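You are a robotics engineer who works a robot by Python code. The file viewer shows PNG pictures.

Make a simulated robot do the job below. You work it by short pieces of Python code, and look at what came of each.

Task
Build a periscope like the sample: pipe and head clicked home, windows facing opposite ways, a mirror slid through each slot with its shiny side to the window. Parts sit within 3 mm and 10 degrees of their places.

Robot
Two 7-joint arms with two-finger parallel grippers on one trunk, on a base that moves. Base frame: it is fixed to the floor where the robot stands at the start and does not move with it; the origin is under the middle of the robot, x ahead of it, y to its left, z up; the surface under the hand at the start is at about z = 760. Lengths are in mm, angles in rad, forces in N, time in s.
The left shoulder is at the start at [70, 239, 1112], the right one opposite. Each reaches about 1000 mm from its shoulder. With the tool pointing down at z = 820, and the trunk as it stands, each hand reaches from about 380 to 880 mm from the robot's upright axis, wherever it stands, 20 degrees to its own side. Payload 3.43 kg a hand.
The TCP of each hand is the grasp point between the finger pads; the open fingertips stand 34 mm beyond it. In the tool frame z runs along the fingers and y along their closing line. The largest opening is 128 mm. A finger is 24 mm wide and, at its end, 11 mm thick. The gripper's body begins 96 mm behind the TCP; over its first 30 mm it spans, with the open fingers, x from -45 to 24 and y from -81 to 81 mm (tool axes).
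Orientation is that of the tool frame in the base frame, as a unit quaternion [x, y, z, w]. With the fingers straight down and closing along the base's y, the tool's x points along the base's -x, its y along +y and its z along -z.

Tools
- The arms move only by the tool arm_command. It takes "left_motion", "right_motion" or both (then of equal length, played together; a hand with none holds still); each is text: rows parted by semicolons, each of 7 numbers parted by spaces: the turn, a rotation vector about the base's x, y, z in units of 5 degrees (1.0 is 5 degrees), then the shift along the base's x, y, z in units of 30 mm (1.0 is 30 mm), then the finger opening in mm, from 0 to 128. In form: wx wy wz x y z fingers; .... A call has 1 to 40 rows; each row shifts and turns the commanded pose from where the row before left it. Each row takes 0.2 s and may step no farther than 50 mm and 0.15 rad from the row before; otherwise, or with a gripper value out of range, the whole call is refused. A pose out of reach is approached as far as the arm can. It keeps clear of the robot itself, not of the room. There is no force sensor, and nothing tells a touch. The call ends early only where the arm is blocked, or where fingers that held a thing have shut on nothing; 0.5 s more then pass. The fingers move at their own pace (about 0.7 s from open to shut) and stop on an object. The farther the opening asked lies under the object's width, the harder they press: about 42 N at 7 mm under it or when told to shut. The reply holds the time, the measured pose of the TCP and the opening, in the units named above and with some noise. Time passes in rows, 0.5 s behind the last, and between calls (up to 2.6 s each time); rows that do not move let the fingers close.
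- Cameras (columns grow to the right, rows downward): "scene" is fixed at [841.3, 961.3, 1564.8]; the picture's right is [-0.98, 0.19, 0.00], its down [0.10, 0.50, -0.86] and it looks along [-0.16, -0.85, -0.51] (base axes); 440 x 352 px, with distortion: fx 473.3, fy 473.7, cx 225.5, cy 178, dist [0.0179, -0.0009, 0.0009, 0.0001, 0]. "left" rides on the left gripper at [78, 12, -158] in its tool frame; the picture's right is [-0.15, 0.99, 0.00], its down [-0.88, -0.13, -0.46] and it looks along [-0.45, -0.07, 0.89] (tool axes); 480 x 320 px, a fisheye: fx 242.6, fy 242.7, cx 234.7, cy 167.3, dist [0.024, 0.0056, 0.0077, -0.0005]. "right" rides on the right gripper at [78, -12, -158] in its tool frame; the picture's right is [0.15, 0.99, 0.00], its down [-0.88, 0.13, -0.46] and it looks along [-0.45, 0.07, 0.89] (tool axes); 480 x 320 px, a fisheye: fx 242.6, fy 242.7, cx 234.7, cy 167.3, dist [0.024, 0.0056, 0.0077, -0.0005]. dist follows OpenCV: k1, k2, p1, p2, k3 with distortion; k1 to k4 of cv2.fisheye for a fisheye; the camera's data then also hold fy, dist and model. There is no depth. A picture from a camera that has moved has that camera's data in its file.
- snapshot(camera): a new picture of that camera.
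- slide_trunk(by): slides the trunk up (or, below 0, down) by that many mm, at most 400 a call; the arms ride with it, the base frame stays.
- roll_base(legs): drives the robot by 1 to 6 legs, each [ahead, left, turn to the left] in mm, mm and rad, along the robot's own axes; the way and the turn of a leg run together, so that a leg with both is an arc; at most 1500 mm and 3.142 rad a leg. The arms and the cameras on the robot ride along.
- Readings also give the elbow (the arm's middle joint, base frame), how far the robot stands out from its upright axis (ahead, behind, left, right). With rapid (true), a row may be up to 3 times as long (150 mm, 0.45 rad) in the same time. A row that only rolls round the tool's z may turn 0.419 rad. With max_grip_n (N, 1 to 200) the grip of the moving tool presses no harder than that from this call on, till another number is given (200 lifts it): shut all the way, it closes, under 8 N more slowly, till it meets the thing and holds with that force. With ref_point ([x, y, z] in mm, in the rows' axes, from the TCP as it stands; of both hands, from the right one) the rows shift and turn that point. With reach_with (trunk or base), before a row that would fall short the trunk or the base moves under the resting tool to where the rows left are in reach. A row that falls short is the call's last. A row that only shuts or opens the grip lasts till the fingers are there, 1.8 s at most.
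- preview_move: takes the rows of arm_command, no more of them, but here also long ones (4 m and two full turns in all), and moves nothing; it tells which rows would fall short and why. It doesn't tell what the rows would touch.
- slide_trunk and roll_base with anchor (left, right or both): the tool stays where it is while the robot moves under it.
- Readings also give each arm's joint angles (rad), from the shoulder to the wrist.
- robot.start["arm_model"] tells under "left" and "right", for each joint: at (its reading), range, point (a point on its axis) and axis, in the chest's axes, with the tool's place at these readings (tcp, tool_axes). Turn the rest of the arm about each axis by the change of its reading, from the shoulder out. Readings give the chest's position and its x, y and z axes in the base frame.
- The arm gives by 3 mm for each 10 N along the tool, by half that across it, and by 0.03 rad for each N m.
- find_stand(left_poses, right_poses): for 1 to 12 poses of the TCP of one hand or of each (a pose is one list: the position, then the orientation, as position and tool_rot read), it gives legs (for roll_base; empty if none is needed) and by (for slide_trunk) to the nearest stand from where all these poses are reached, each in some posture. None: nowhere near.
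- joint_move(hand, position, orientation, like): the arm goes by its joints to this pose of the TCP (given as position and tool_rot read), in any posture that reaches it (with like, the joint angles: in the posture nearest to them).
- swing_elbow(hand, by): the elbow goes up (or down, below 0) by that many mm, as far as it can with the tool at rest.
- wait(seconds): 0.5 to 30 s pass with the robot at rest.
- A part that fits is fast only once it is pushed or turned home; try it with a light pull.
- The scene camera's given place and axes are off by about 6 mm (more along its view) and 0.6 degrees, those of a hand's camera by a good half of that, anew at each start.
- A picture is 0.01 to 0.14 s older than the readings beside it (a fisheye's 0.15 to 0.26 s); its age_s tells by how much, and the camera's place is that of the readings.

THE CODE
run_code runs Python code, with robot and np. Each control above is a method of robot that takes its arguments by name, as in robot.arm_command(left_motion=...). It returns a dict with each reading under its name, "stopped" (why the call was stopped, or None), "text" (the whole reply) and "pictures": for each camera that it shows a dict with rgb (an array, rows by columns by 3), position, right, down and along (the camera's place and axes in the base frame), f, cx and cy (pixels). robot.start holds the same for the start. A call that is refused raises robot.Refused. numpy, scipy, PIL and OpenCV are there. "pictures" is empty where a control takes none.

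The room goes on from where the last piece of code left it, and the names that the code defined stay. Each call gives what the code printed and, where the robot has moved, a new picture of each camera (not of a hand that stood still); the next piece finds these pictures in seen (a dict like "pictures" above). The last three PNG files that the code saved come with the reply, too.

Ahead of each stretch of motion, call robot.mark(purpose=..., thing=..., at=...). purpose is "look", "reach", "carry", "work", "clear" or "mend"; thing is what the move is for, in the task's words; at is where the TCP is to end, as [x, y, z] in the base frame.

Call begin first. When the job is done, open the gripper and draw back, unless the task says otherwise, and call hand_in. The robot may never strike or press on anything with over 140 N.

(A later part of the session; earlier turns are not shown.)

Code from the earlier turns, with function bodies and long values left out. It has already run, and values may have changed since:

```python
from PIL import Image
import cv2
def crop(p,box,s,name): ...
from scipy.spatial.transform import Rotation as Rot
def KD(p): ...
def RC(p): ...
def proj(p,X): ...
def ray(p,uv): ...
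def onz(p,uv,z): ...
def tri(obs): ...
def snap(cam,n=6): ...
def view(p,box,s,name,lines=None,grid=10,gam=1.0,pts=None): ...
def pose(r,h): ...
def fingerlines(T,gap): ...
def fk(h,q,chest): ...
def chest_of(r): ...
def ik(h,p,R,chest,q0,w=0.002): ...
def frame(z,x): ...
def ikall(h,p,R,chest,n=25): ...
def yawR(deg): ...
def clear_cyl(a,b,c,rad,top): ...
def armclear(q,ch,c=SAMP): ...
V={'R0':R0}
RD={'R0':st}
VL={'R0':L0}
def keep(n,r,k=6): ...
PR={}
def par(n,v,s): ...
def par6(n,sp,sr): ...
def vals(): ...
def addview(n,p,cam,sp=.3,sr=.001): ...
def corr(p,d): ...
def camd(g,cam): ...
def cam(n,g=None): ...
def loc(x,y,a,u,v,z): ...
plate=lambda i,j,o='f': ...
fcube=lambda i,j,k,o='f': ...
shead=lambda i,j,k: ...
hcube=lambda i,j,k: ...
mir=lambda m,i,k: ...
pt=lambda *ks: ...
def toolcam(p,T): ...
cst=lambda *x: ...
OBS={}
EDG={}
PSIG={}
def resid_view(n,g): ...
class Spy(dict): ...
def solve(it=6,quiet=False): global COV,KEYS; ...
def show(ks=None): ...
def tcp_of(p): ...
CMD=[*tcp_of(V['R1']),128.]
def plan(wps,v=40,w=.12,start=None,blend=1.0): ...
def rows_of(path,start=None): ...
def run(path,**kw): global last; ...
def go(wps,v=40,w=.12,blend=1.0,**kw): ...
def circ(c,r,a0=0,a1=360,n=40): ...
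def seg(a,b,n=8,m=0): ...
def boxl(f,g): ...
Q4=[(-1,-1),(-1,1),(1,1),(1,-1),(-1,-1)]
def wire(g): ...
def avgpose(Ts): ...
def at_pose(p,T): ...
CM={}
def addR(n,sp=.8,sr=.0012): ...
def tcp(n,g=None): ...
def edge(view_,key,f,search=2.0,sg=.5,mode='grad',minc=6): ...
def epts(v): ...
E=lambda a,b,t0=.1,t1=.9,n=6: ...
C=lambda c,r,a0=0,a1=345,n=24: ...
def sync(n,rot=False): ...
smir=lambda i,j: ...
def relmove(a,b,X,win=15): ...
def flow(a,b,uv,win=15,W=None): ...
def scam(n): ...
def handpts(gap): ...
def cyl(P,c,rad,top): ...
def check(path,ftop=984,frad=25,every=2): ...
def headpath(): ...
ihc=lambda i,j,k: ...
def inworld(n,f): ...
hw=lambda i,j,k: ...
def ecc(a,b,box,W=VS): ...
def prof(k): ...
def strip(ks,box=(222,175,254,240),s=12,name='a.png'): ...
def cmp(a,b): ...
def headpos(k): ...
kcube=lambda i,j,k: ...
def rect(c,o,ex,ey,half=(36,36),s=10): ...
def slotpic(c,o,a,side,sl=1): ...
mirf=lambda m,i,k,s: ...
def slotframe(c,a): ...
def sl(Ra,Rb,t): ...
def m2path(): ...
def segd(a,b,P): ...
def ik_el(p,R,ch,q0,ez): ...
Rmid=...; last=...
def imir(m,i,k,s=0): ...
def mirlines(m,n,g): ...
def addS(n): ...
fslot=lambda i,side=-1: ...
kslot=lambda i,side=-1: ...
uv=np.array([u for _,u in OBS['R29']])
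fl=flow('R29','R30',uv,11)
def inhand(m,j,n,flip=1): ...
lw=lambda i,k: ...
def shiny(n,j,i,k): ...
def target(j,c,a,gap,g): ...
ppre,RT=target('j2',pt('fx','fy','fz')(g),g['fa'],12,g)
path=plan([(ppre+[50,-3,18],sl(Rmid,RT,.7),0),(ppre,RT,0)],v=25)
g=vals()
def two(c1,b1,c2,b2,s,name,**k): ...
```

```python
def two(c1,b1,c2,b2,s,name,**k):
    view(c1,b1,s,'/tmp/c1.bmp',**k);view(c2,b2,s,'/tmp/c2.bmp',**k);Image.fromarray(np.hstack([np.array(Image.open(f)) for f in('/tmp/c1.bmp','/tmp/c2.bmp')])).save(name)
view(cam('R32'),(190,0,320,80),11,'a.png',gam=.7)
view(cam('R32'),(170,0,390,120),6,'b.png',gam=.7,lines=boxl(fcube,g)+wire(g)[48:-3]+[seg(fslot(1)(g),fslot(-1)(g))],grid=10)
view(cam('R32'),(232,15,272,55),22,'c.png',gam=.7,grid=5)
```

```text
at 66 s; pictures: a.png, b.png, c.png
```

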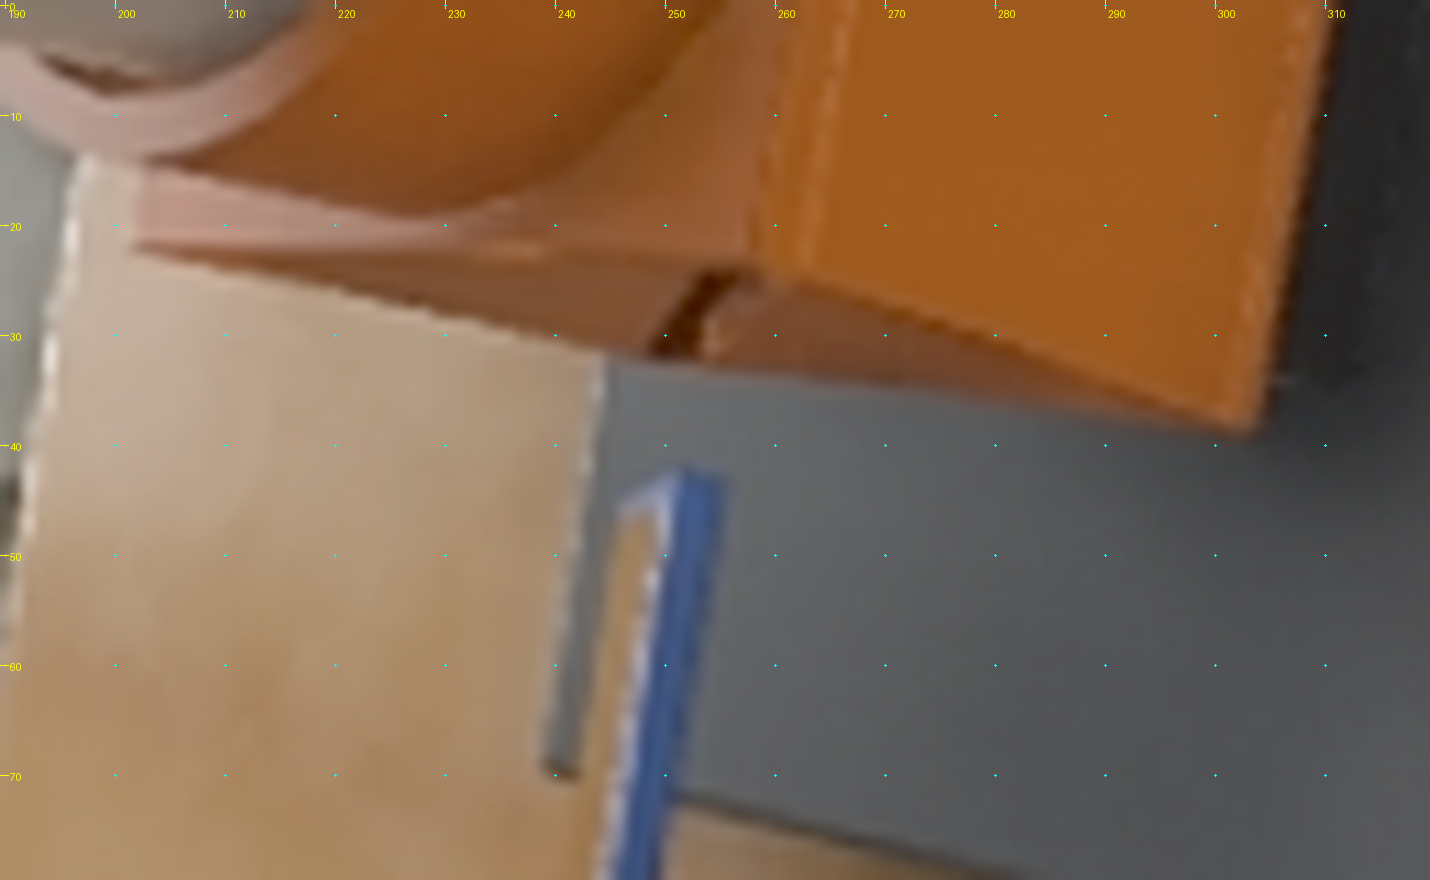

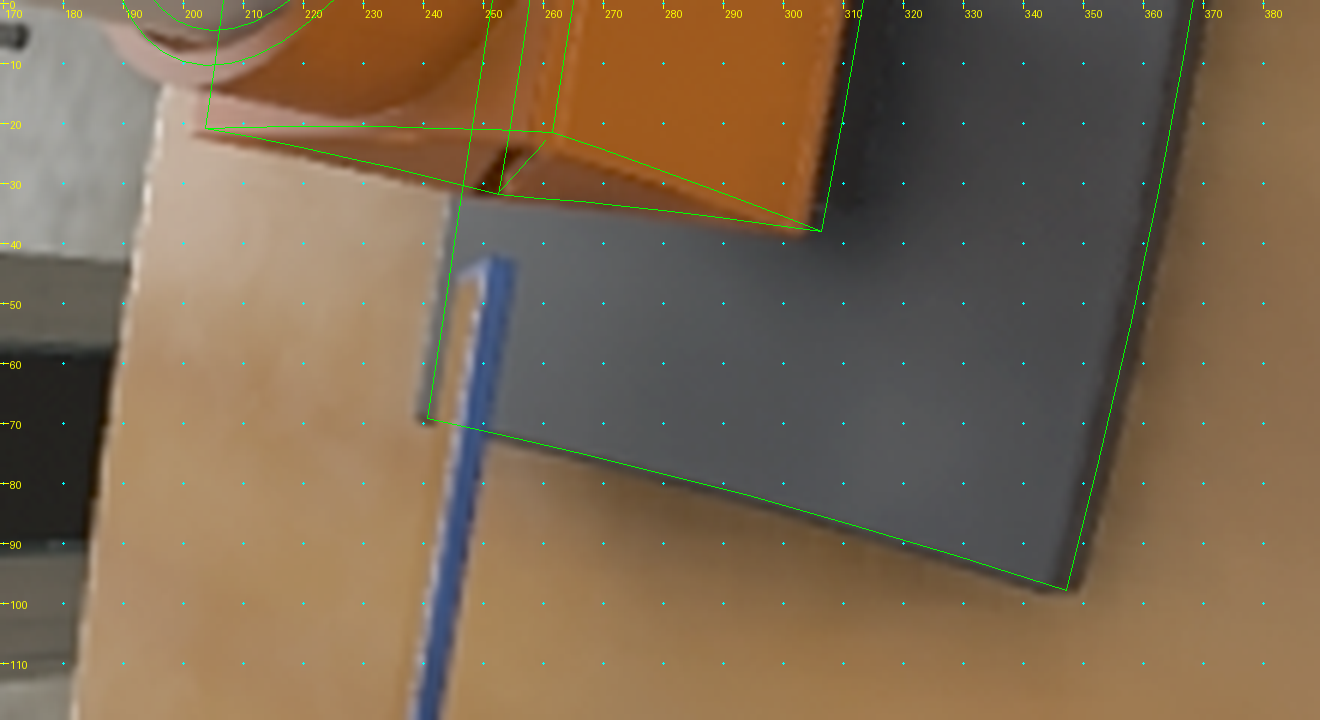

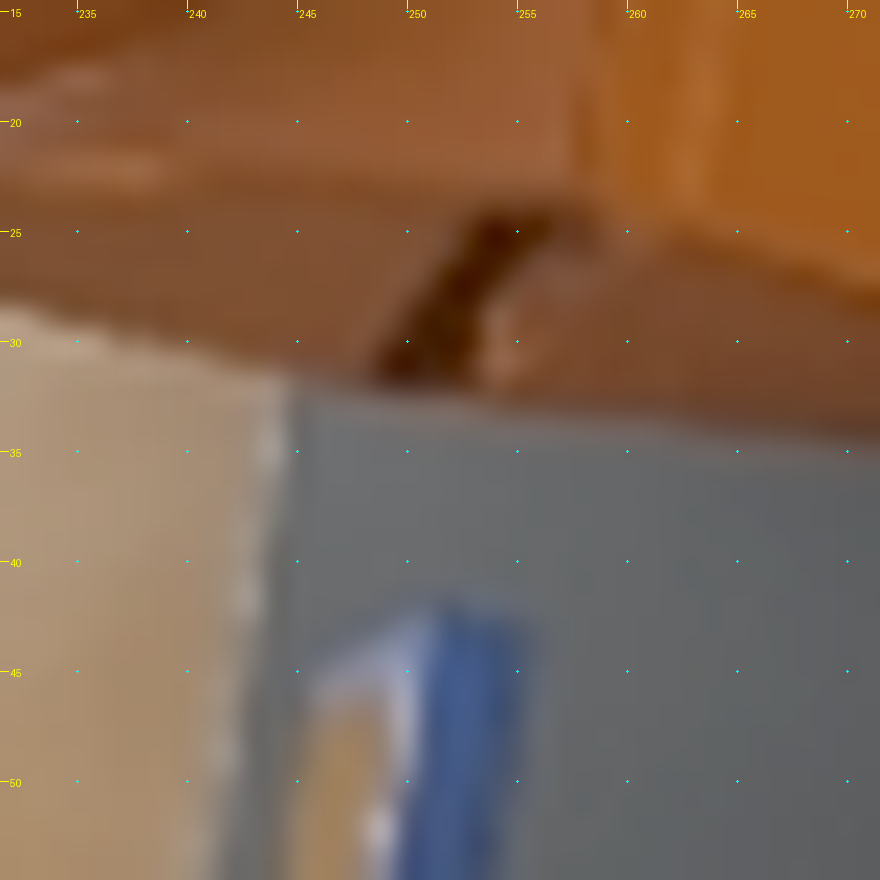

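```python
addR('R32',2,.002);addR('R31',1.5,.002)
OBS['R32']=[(fcube(-1,-1,1),(201.3,22)),(fcube(1,-1,-1),(303.8,39.2)),(fcube(1,-1,1),(258.3,23.3)),(plate(-1,-1),(238.6,69.2)),(plate(1,-1),(344,97.7))]
OBS['LR32']=list(OBS['LR31']);fl=flow('R31','R32',[u for _,u in OBS['LR31']],9,VL);print(fl)
OBS['LR32']=[(f,tuple(np.array(u)+np.median(fl,0))) for f,u in OBS['LR31']]
solve(3,True)
def footedges(v):
    edge(v,'c1',E(fcube(-1,-1,1),fcube(-1,-1,-1),.1,.7),1.5);edge(v,'c2',E(fcube(1,-1,-1),fcube(-1,-1,-1),.1,.8),1.5);edge(v,'c3',E(fcube(1,-1,-1),fcube(1,1,-1),.04,.35,5),1.5);edge(v,'c4',E(fcube(-1,-1,1),fcube(-1,1,1),.02,.08,3),1.5,minc=3)
    edge(v,'c5',E(fcube(1,-1,1),fcube(1,-1,-1),.15,.7,5),1.5);edge(v,'c6',E(fcube(1,-1,1),fcube(-1,-1,1),.5,.85,4),1.5)
    edge(v,'p1',E(plate(-1,-1),plate(1,-1),.2,.95),1.5)
for it in range(2):
    footedges('R32');edge('R32','p2',E(plate(-1,-1),plate(-1,1),.03,.25,4),1.5)
    edge('LR32','b',E(shiny('R32','j2',1,-1),shiny('R32','j2',-1,-1),.1,.9,6),1.5)
    edge('TR32','m',E(imir('j2',1,1,1),imir('j2',-1,1,1),.05,.7,8),1.5,.4)
    solve(2,it==0)
def offs(j,n,c,a):
    def f(g):
        T=tcp(n,g);F,RF=slotframe(c(g),g[a]);return np.concatenate([RF.T@(T[1]@imir(j,i,k)(g)+T[0]-F)+[0,0,k*g['mw']/2] for i,k in((1,1),(1,-1),(-1,1),(-1,-1),(0,0))])
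    g=Spy(vals());o=f(g);us=list(g.used);J=[]
    for k in us:
        g2=vals();h=PR[k][2]*1e-3;g2[k]+=h;J.append((f(g2)-o)/h)
    J=np.array(J).T;ii=[KEYS.index(k) for k in us];print(np.c_[o.reshape(5,3),np.sqrt(np.diag(J@COV[np.ix_(ii,ii)]@J.T)).reshape(5,3)]);return o.reshape(5,3)
FC=pt('fx','fy','fz');KC=lambda g:np.array([g['kx'],g['ky'],g['kz']-g['ah']/2])
o=offs('j2','R32',FC,'fa');show('j2x j2y j2z j2a j2b j2c shr fx fy fz a ah');g=vals();print(tcp('R32')[0],CMD[0],Rot.from_matrix(tcp('R32')[1]@CMD[1].T).as_rotvec()*1e3)
T=tcp('R32');F,RF=slotframe(FC(g),g['fa']);adv=RF[:,0]*(-27-o[0,0])
view(cam('R32'),(232,15,272,55),22,'c.png',gam=.7,grid=5,lines=[np.array([T[1]@imir('j2',1,k,s)(g)+T[0]+a for k,s in Q4]) for a in(0*adv,adv)])
view(cam('R32'),(190,0,360,110),8,'b.png',gam=.7,lines=boxl(fcube,g),pts=epts('R32'))
```

```text
[[  0.19   0.12]
 [ -0.72  -0.84]
 [  0.18   0.09]
 [  1.41   0.43]
 [ -0.05   0.13]
 [ -8.82  -1.63]
 [ -3.47   1.39]
 [ 11.67 194.54]]
{'S': 0.47, 'L0': 0.6, 'R0': 0.81, 'R1': 0.7, 'L1': 0.67, 'TR': 1.07, 'TL': 0.88, 'R2': 0.7, 'R3': 0.62, 'R4': 0.57, 'TR4': 0.83, 'R9': 0.97, 'R10': 0.63, 'R11': 0.59, 'R12': 0.62, 'TR12': 0.86, 'SR12': 0.7, 'R13': 0.52, 'R14': 0.51, 'R27': 0.59, 'R28': 0.35, 'R29': 0.51, 'R30': 0.56, 'TR30': 0.75, 'R31': 0.66, 'TR31': 1.26, 'SR31': 0.3, 'LR31': 0.52, 'R32': 0.88, 'TR32': 1.09, 'LR32': 0.53}
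[[ -38.26   -0.79    0.      0.25    0.19    0.7 ]
 [ -38.34   -0.81    0.      0.28    0.31    0.7 ]
 [-124.17   -0.85   -0.12    0.32    0.29    0.71]
 [-124.26   -0.87   -0.12    0.35    0.39    0.71]
 [ -81.26   -0.83   -0.06    0.26    0.22    0.69]]
j2x 42.9±0.3; j2y -0.0399±0.1856; j2z 28.0±0.5; j2a 0.0030±0.0045; j2b -0.0032±0.0029; j2c 0.0008±0.0030; shr -0.5±0.5; fx 630.2±0.3; fy 45.5±0.3; fz 825.5±0.5; a 53.6±0.2; ah 54.1±0.3
[654.02 -77.86 845.93] [654.63 -78.49 845.34] [ 0.01 -0.62  1.46]
at 66 s; pictures: c.png, b.png
```

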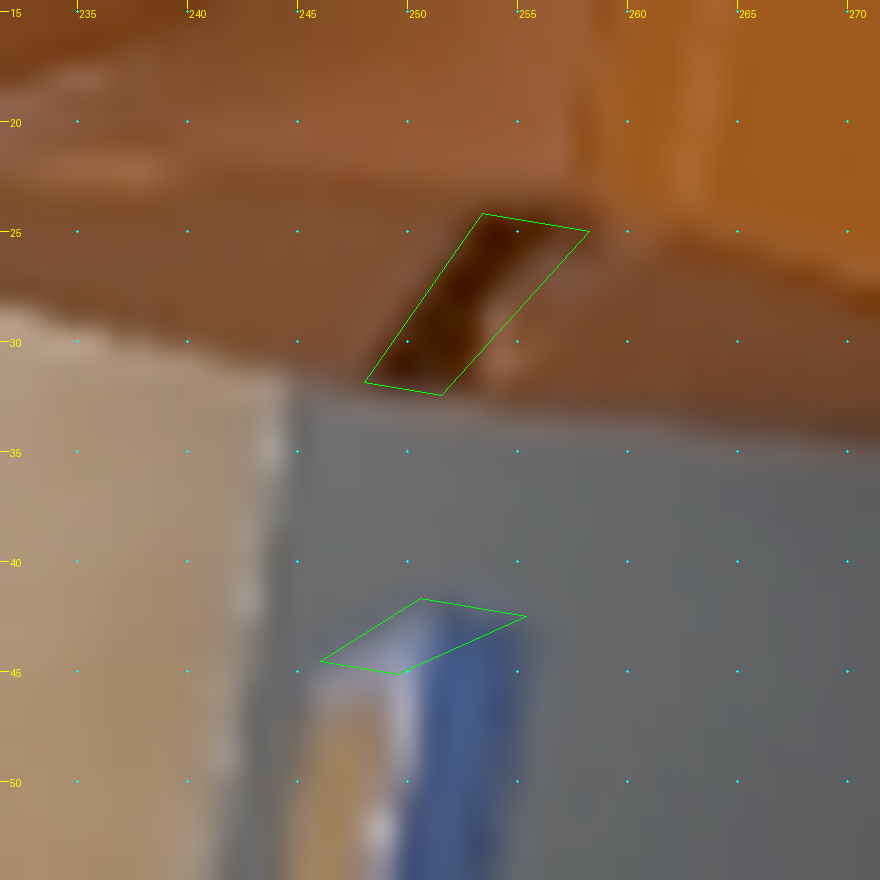

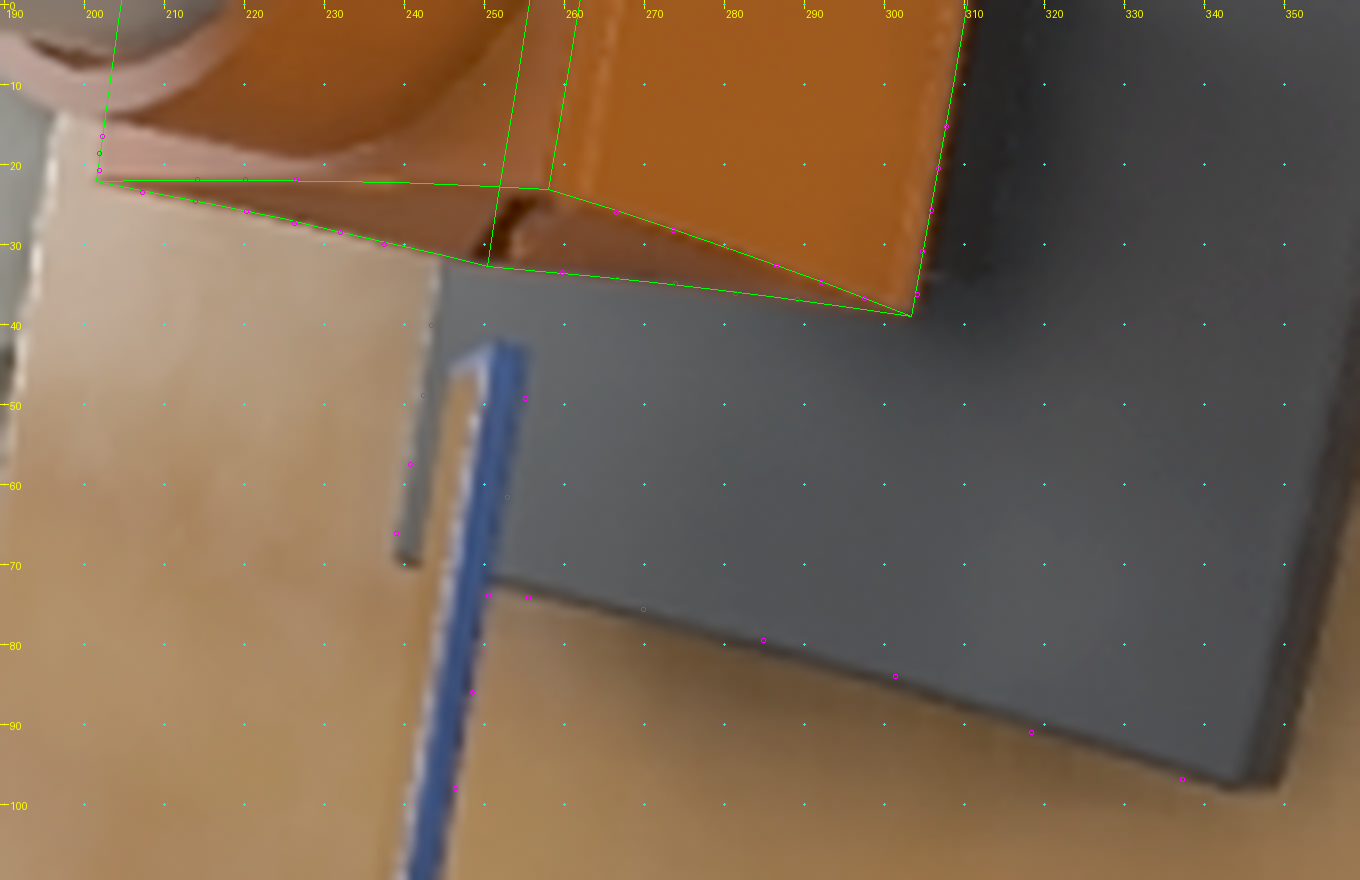

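```python
sync('R32');p0=CMD[0]+RF@[0,.65,0]
robot.mark(purpose='work',thing='mirror',at=(p0+RF@[-o[4,0],0,0]).tolist())
r=run([(p0+RF@[s,0,0],RT,0) for s in(4,8,10.5,13,15.5)])
keep('R33',last,8);addR('R33',2,.002);addS('R33')
view(cam('R33'),(190,0,360,110),8,'b.png',gam=.7,lines=boxl(fcube,g))
view(cam('R33'),(232,25,272,65),22,'c.png',gam=.7,grid=5)
```

```text
t 67.7 stopped None | cmd [653.9  -62.35 845.47] read-cmd [-0.7  -4.85 -1.27] mrad [-2.23  1.38  3.63] gap 1.9
   q [1.244, 0.482, -2.147, 1.155, -0.826, 1.262, -0.81] elbow [697.6, -276.8, 1249.5] chest [132.6, -87.2, 1392.0]
at 68 s; pictures: scene, right, b.png, c.png
```

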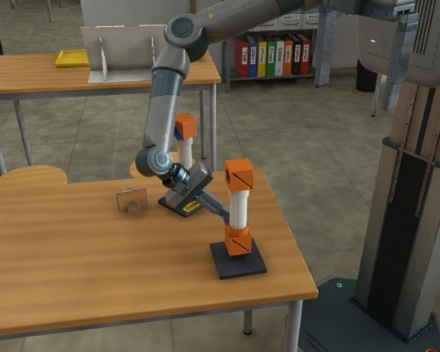

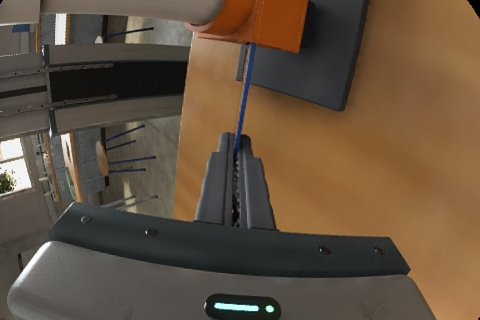

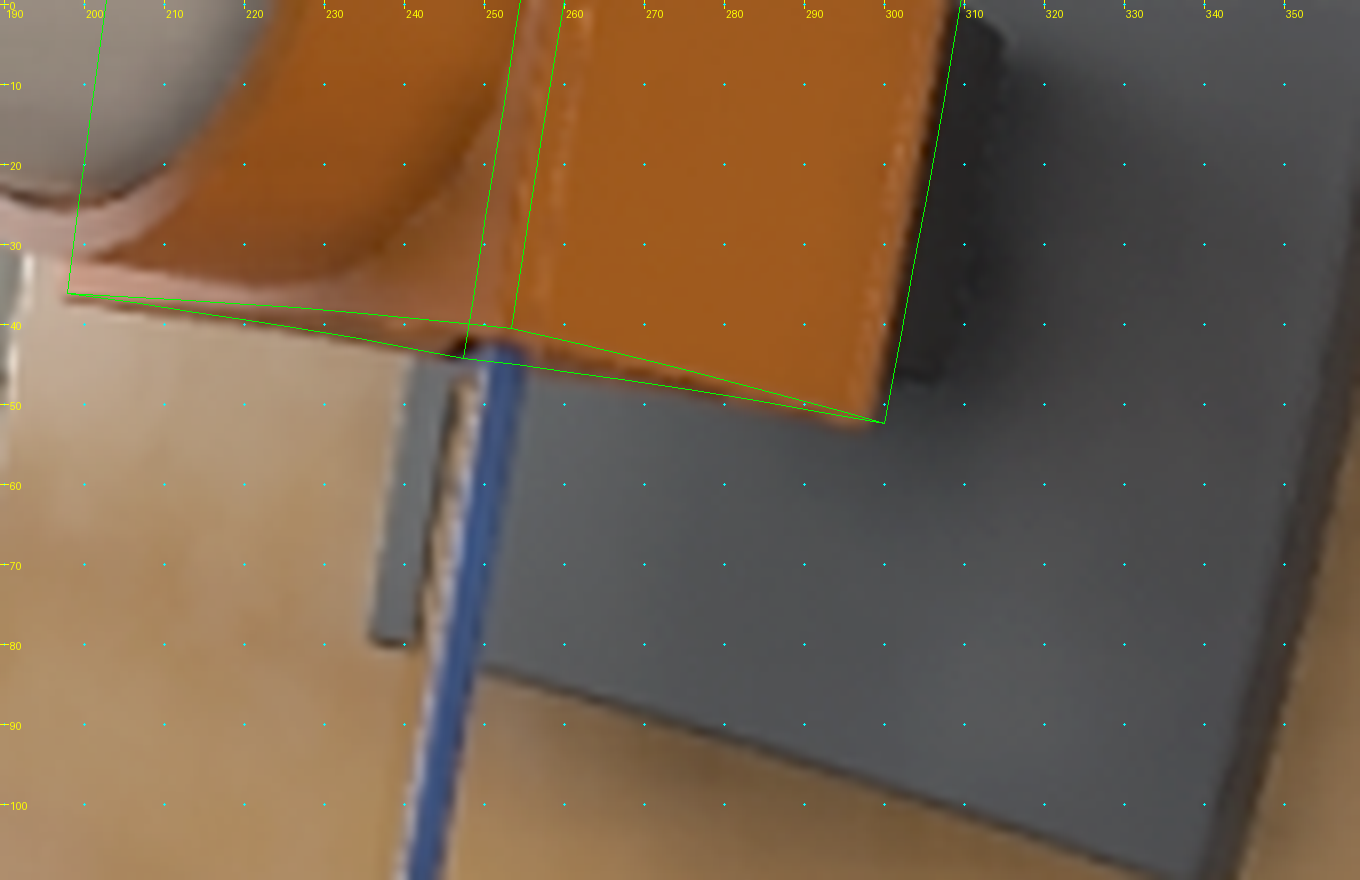

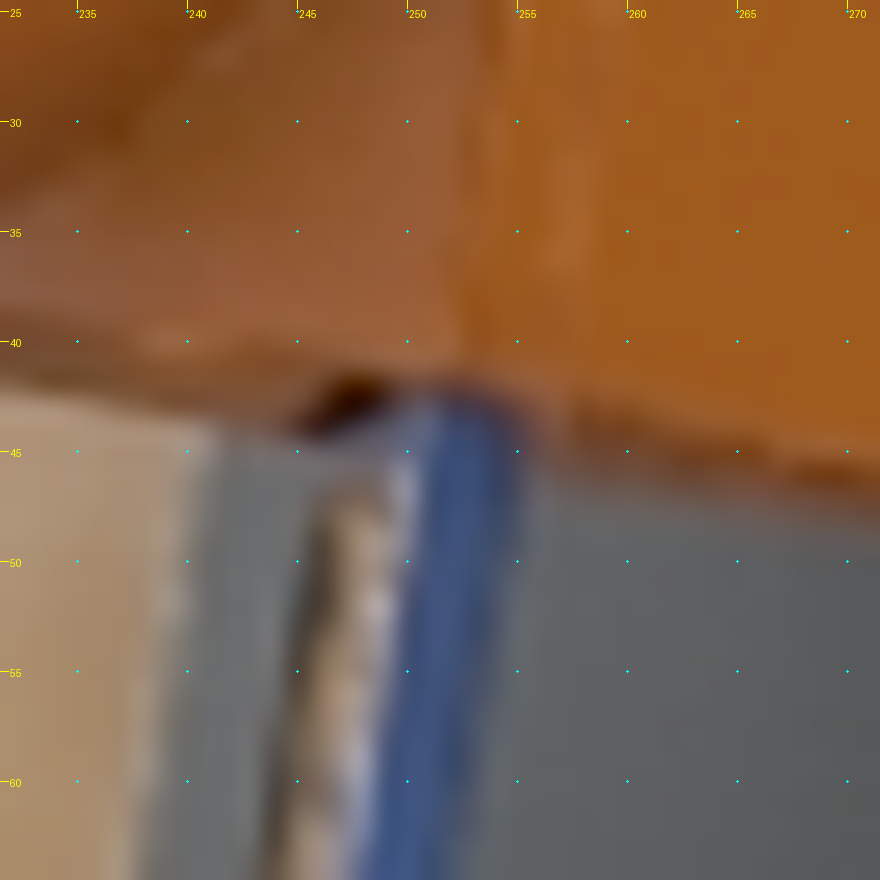

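```python
V['R33o']=V['R33'];keep('R33',last,10);addR('R33',2,.002);addS('R33');addview('LR33',VL['R33'],'cL',1.2,.0017)
print(flow('R33o','R33',[(199,36),(298,52)]),tcp_of(V['R33'])[0])
def Lshift(n):
    d=ecc('R31',n,(135,70,172,95),VL);OBS['L'+n]=[(f,tuple(np.array(u)+d)) for f,u in OBS['LR31']];return d
print(Lshift('R32'),Lshift('R33'))
OBS['R33']=[(fcube(-1,-1,1),(197,37)),(fcube(1,-1,-1),(298.7,53.8)),(plate(-1,-1),(235.5,79.5))]
solve(2,True)
for it in range(2):
    footedges('R33');edge('R33','p2',E(plate(-1,-1),plate(-1,1),.03,.25,4),1.5);EDG.pop('R33c5',0);EDG.pop('R33c6',0)
    edge('LR33','b',E(shiny('R33','j2',1,-1),shiny('R33','j2',-1,-1),.2,.9,6),1.5)
    solve(2,it==0)
o=offs('j2','R32',FC,'fa');o=offs('j2','R33',FC,'fa');g=vals();print(tcp('R33')[0],CMD[0],RF.T@Rot.from_matrix(tcp('R33')[1]@CMD[1].T).as_rotvec()*1e3,RF.T@Rot.from_matrix(tcp('R32')[1]@CMD[1].T).as_rotvec()*1e3)
headpos('R33');print(ecc('R28','R33',(210,258,270,282)))
view(cam('R33'),(190,0,360,110),8,'b.png',gam=.7,lines=boxl(fcube,g),pts=epts('R33'))
two(cam('SR33'),(200,195,260,265),cam('LR33'),(85,70,160,140),11,'c.png')
```

```text
[[0.01 0.  ]
 [0.01 0.02]] [653.4  -66.75 843.74]
[0.1  0.05] [0.24 0.04]
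{'S': 0.47, 'L0': 0.61, 'R0': 0.81, 'R1': 0.71, 'L1': 0.67, 'TR': 1.08, 'TL': 0.87, 'R2': 0.7, 'R3': 0.63, 'R4': 0.58, 'TR4': 0.83, 'R9': 0.97, 'R10': 0.63, 'R11': 0.59, 'R12': 0.62, 'TR12': 0.86, 'SR12': 0.69, 'R13': 0.52, 'R14': 0.5, 'R27': 0.58, 'R28': 0.36, 'R29': 0.51, 'R30': 0.56, 'TR30': 0.76, 'R31': 0.66, 'TR31': 1.27, 'SR31': 0.35, 'LR31': 0.5, 'R32': 0.89, 'TR32': 1.08, 'LR32': 0.53, 'R33': 0.72, 'LR33': 0.58}
[[ -38.23   -0.79   -0.05    0.25    0.19    0.69]
 [ -38.32   -0.8    -0.05    0.28    0.31    0.69]
 [-124.13   -0.84   -0.18    0.32    0.29    0.69]
 [-124.22   -0.86   -0.18    0.34    0.39    0.69]
 [ -81.23   -0.82   -0.11    0.26    0.22    0.67]]
[[ -26.62    1.23    0.25    0.27    0.2     0.72]
 [ -26.8     1.12    0.25    0.28    0.31    0.72]
 [-112.52    1.19   -0.02    0.33    0.28    0.74]
 [-112.7     1.09   -0.02    0.34    0.38    0.74]
 [ -69.66    1.16    0.12    0.26    0.22    0.71]]
[654.85 -66.28 844.34] [653.9  -62.35 845.47] [ 0.91 -2.69 -1.22] [-0.52 -1.11 -0.99]
R33 top 159.62 bottom 191.67 left 223.96 pipe centre 238.41 237.38
[-0.14  0.03]
at 68 s; pictures: b.png, c.png
```

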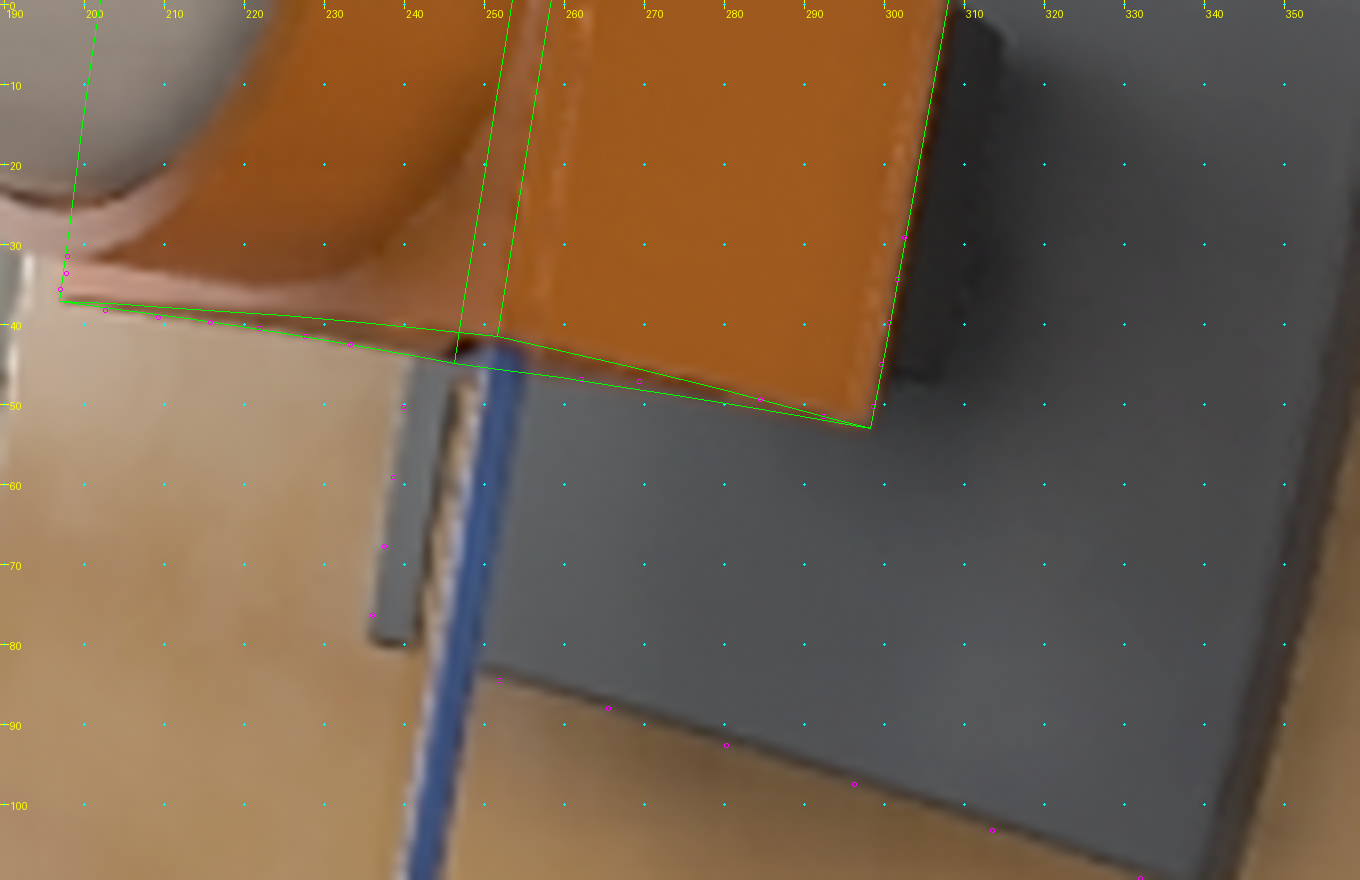

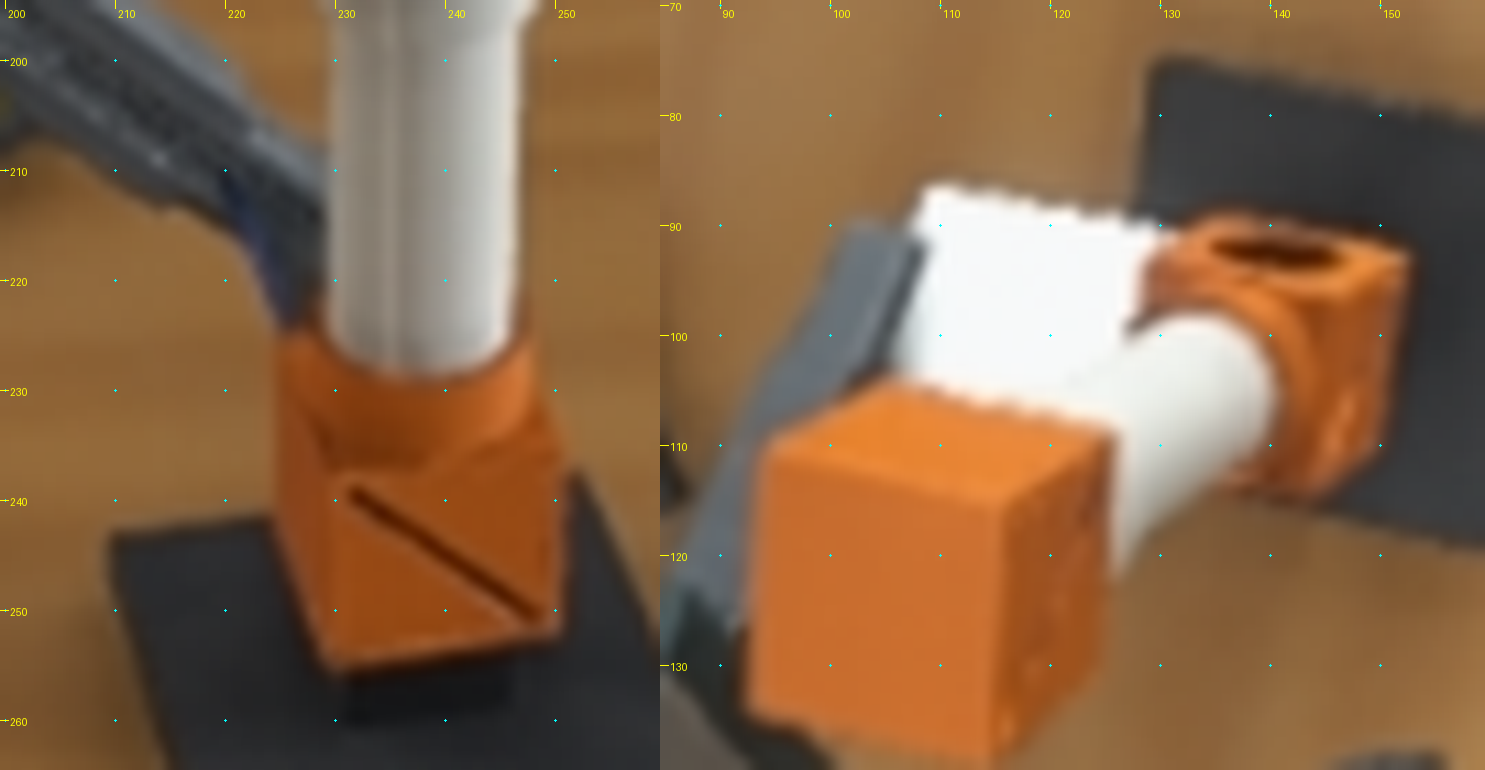

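```python
p0=CMD[0].copy()
r=run([(p0+RF@d,RT,0) for d in([-3.4,-.3,0],[-3.6,-1,0],[-3.4,-1.5,-.1])])
keep('R34',last,8)
def trackfoot(n,prev):
    addR(n,2,.002);addS(n)
    g=vals();fs=[f for f,_ in OBS[prev]];u=np.array([u for _,u in OBS[prev]]);fl=flow(prev,n,u,13);print(fl.tolist())
    OBS[n]=[(f,tuple(a)) for f,a in zip(fs,u+fl)];solve(2,True)
    footedges(n);EDG.pop(n+'c5',0);EDG.pop(n+'c6',0);solve(2,True)
    print('mirror in hand',flow('R33',n,[(245,95),(239,130)],9).tolist())
    return offs('j2',n,FC,'fa')
o=trackfoot('R34','R33')
view(cam('R34'),(232,25,272,65),22,'c.png',gam=.7,grid=5)
```

```text
t 68.3 stopped None | cmd [653.04 -65.78 846.6 ] read-cmd [-0.24 -1.52 -2.2 ] mrad [-0.45  0.11 -3.21] gap 1.9
   q [1.246, 0.487, -2.147, 1.164, -0.827, 1.258, -0.805] elbow [699.3, -273.5, 1254.6] chest [132.6, -87.5, 1393.0]
[[-0.0394134521484375, -0.0082550048828125], [-0.140716552734375, 0.3169097900390625], [-0.0462799072265625, -0.0553436279296875]]
mirror in hand [[-0.06353759765625, 0.0286712646484375], [-0.0489349365234375, -0.0375213623046875]]
[[ -26.73    1.38    0.67    0.27    0.2     0.82]
 [ -26.77    1.33    0.67    0.28    0.32    0.82]
 [-112.64    1.1     0.62    0.33    0.28    0.83]
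 [-112.67    1.06    0.62    0.34    0.39    0.83]
 [ -69.7     1.22    0.64    0.26    0.22    0.81]]
at 68 s; pictures: scene, c.png
```

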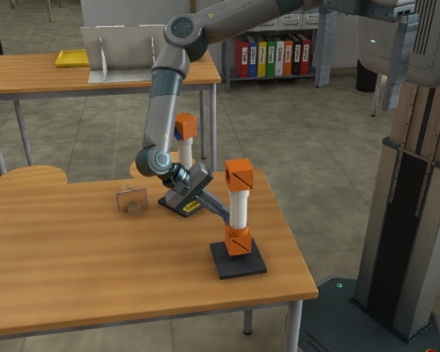

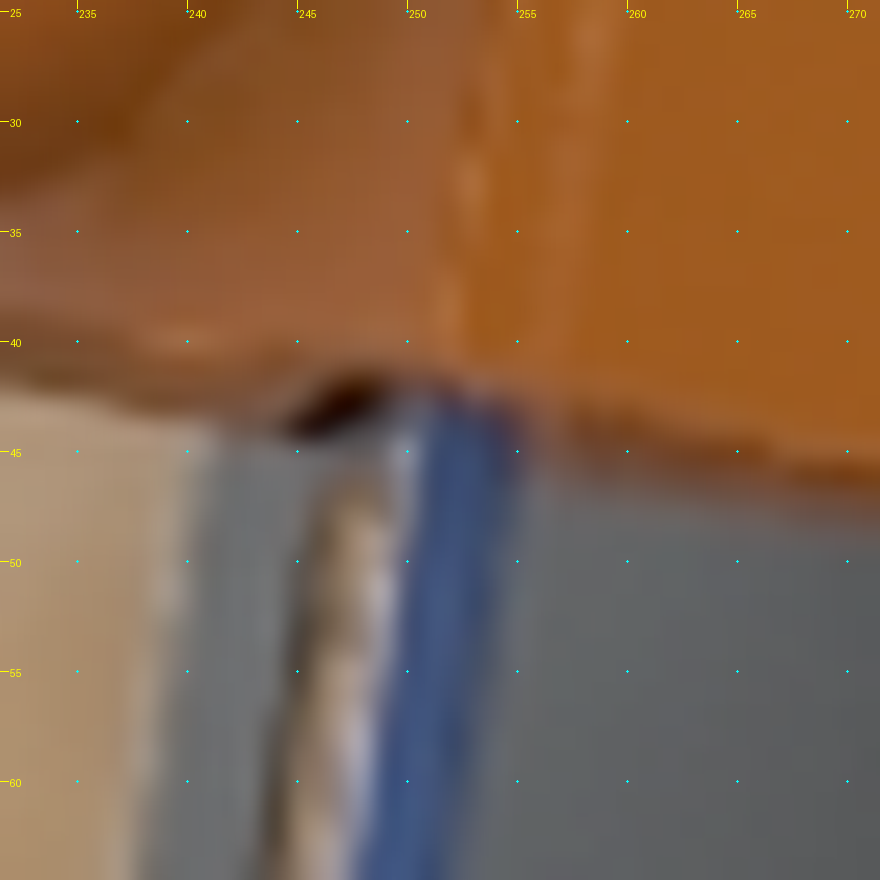

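```python
p0=CMD[0].copy()
r=run([(p0+RF@d,RT,0) for d in([-2,-.1,-.1],)])
```

```text
t 69.1 stopped None | cmd [653.11 -67.78 846.74] read-cmd [-0.31 -1.02 -0.34] mrad [0.38 1.43 2.55] gap 1.9
   q [1.248, 0.49, -2.147, 1.169, -0.829, 1.257, -0.806] elbow [699.5, -278.0, 1250.6] chest [132.3, -87.2, 1393.1]
at 69 s; pictures: scene
```

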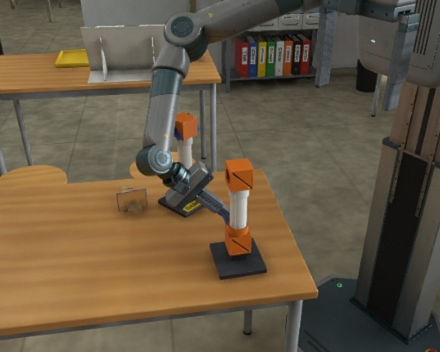

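```python
keep('R35',last,8);o=trackfoot('R35','R34')
view(cam('R35'),(232,25,272,65),22,'c.png',gam=.7,grid=5)
```

```text
[[1.3860931396484375, 0.4581947326660156], [2.362396240234375, 0.12071609497070312], [1.63421630859375, -0.02252960205078125]]
mirror in hand [[0.0553131103515625, -0.02558135986328125], [0.0712890625, 0.0165252685546875]]
[[ -26.45   -0.61    0.51    0.26    0.2     0.83]
 [ -26.53   -0.69    0.51    0.28    0.32    0.83]
 [-112.35   -0.62    0.4     0.33    0.29    0.84]
 [-112.43   -0.7     0.4     0.34    0.39    0.84]
 [ -69.44   -0.65    0.45    0.26    0.23    0.82]]
at 69 s; pictures: c.png
```

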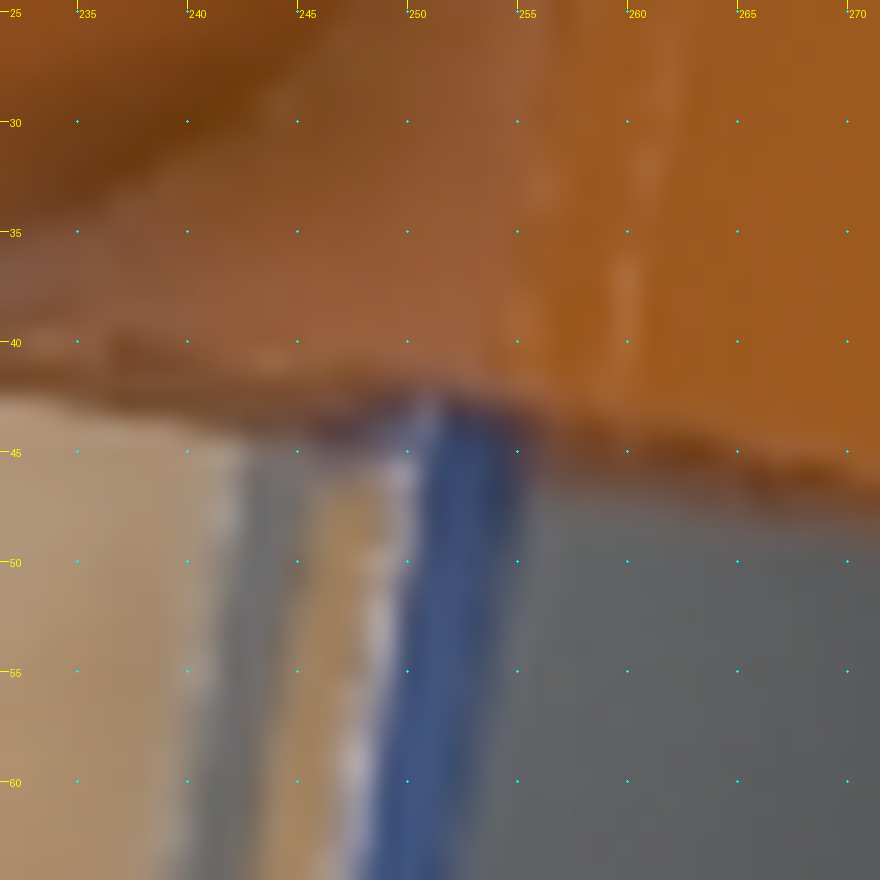

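```python
p0=CMD[0].copy()
r=run([(p0+RF@d,RT,0) for d in([2,.05,-.1],[4,.15,-.2])])
keep('R36',last,8);o=trackfoot('R36','R35')
view(cam('R36'),(232,25,272,65),22,'c.png',gam=.7,grid=5)
```

```text
t 69.8 stopped None | cmd [653.21 -63.78 846.78] read-cmd [-3.31  0.08 -0.18] mrad [-0.16  1.96  1.27] gap 1.9
   q [1.246, 0.483, -2.145, 1.164, -0.827, 1.258, -0.805] elbow [699.9, -276.9, 1252.4] chest [132.3, -87.0, 1393.1]
[[-0.3220672607421875, 1.34136962890625], [-0.337005615234375, 1.3233833312988281], [-0.1729736328125, 0.872467041015625]]
mirror in hand [[0.078125, -0.03296661376953125], [0.0495147705078125, 0.029205322265625]]
[[ -25.45   -0.31    1.28    0.26    0.2     0.82]
 [ -25.59   -0.41    1.28    0.28    0.32    0.82]
 [-111.36   -0.42    1.08    0.32    0.28    0.83]
 [-111.5    -0.51    1.08    0.34    0.39    0.83]
 [ -68.48   -0.41    1.18    0.26    0.22    0.81]]
at 70 s; pictures: scene, right, c.png
```

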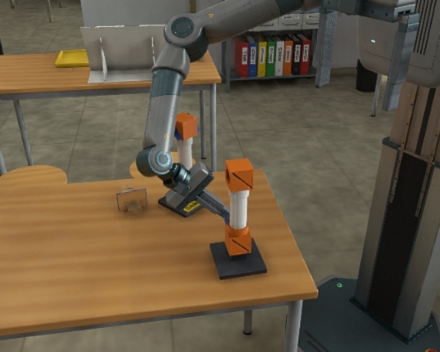

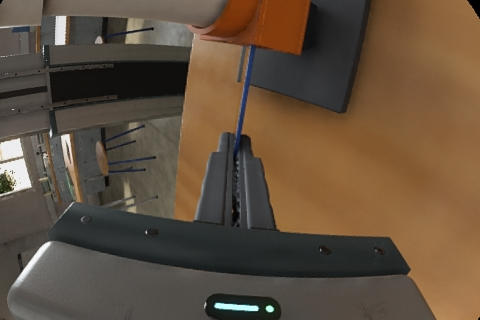

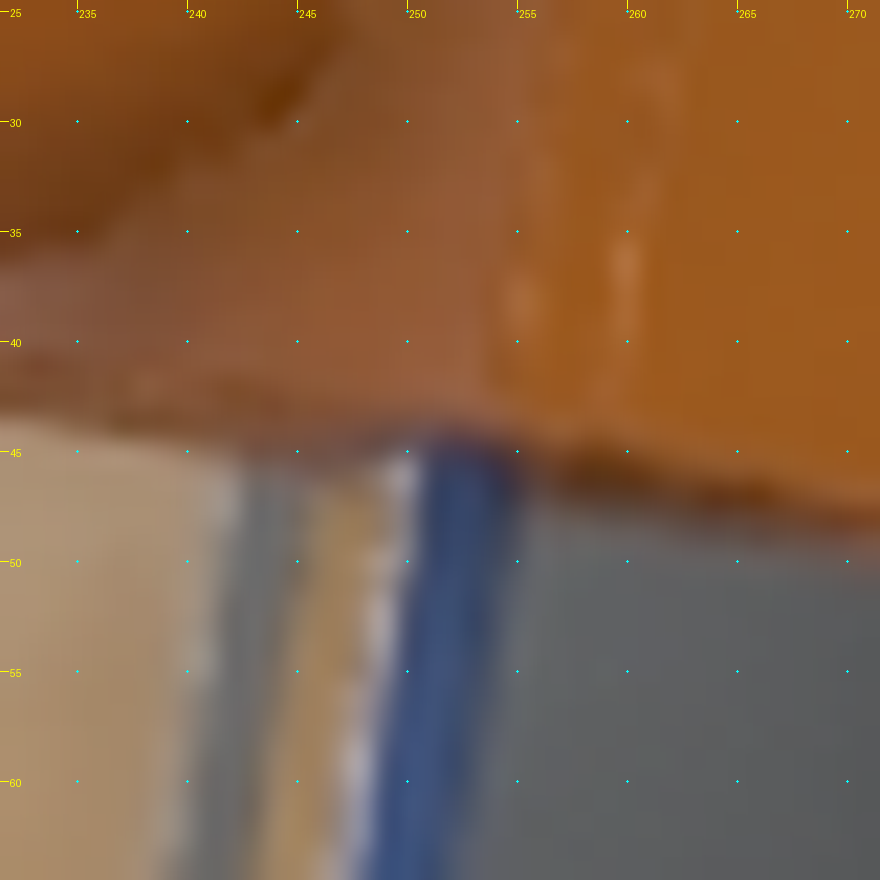

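```python
keep('R36b',last,8);o=trackfoot('R36b','R36')
for n in('R32','R33','R34','R35','R36','R36b'):
    r_=RD[n];c=CM[n][0];print(n,'fit',RF.T@(tcp(n)[0]-c),'read',RF.T@(pose(r_,'right')[0]-c),'cam',RF.T@(tcp_of(V[n])[0]-c),'fk',RF.T@(fk('right',r_['right_joint angles'],chest_of(RD['R32']))[0]-c))
for a,b in(('R33','R34'),('R34','R35'),('R35','R36'),('R36','R36b')): print(a,b,ecc(a,b,(165,160,215,200)),ecc(a,b,(140,145,165,172)))
```

```text
[[0.0044097900390625, -0.00595855712890625], [-0.0145263671875, 0.008022308349609375], [0.0093841552734375, -4.57763671875e-05]]
mirror in hand [[0.0592193603515625, 0.0652313232421875], [0.057342529296875, 0.0166015625]]
[[ -25.45   -0.33    1.35    0.26    0.2     0.82]
 [ -25.6    -0.43    1.35    0.28    0.32    0.82]
 [-111.37   -0.46    1.15    0.32    0.28    0.83]
 [-111.51   -0.56    1.15    0.34    0.38    0.83]
 [ -68.48   -0.44    1.25    0.26    0.22    0.81]]
R32 fit [ 0.59 -1.05  0.34] read [ 0.22 -3.32  1.53] cam [-0.79 -1.81  2.03] fk [-0.66 -5.91  3.02]
R33 fit [-3.99  1.12  0.47] read [-4.82  0.27  1.52] cam [-4.38  0.75  1.69] fk [-3.83 -3.84  3.08]
R34 fit [-0.71  2.52  1.24] read [-1.51  1.35  1.77] cam [-1.04  1.79  1.96] fk [-1.3  -3.59  3.09]
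R35 fit [1.59 0.89 0.96] read [-1.   -0.01  0.49] cam [ 0.04 -0.47  1.77] fk [-0.13 -4.07  2.53]
R36 fit [-1.43  0.97  1.83] read [ 0.2  -2.21  2.46] cam [-0.63  0.16  2.85] fk [-0.45 -4.55  3.62]
R36b fit [-1.43  0.95  1.88] read [ 0.2  -2.21  2.46] cam [-0.63  0.16  2.85] fk [-0.45 -4.55  3.62]
R33 R34 [ 0.1  -0.07] [ 0.12 -0.1 ]
R34 R35 [ 0.25 -0.58] [ 0.2  -0.75]
R35 R36 [0.37 0.8 ] [0.3 0.8]
R36 R36b [-0.  0.] [ 0. -0.]
at 70 s; pictures: none, as the robot has not moved
```

```python
p0=CMD[0].copy()
r=run([(p0+RF@d,RT,0) for d in([3,0,0],)])
keep('R37',last,8);o=trackfoot('R37','R36b')
print(ecc('R36b','R37',(165,160,215,200)),ecc('R36b','R37',(140,145,165,172)))
```

```text
t 70.5 stopped None | cmd [653.1  -60.78 846.78] read-cmd [-2.4  -1.32 -0.68] mrad [-0.16  1.96  1.27] gap 1.9
   q [1.244, 0.478, -2.143, 1.157, -0.826, 1.262, -0.803] elbow [697.2, -273.4, 1251.0] chest [132.3, -87.0, 1393.1]
[[-0.6790618896484375, 4.982841491699219], [-1.130096435546875, 4.4665985107421875], [-0.535491943359375, 2.818634033203125]]
mirror in hand [[0.0248260498046875, 0.5838623046875], [0.0081787109375, 0.01031494140625]]
[[ -22.08   -0.18    0.65    0.26    0.2     0.82]
 [ -22.24   -0.3     0.65    0.28    0.32    0.82]
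 [-108.     -0.3     0.43    0.32    0.28    0.83]
 [-108.16   -0.43    0.43    0.34    0.38    0.83]
 [ -65.12   -0.3     0.54    0.26    0.22    0.81]]
[0.   0.57] [-0.01  0.59]
at 70 s; pictures: scene
```

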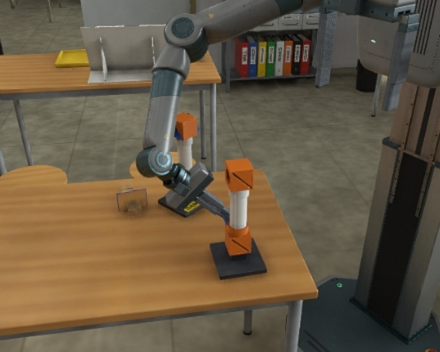

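```python
p0=CMD[0].copy()
r=run([(p0+RF@[s,0,-.3*s/49],RT,0) for s in(4,11,19,27,35,41,45,47.5,49.5)])
keep('R38',last,8);addR('R38',2,.002);addS('R38');g=vals()
view(cam('R38'),(150,0,350,170),7,'b.png',gam=.7,lines=boxl(fcube,g)+wire(g)[48:-5])
view(cam('SR38'),(160,140,280,280),8,'c.png')
```

```text
t 72.7 stopped None | cmd [651.45 -11.31 846.99] read-cmd [-2.35  0.51 -0.49] mrad [-0.16  1.96  1.27] gap 1.9
   q [1.23, 0.38, -2.112, 1.066, -0.808, 1.292, -0.777] elbow [693.9, -230.4, 1241.1] chest [133.1, -86.8, 1393.3]
at 73 s; pictures: scene, right, b.png, c.png
```

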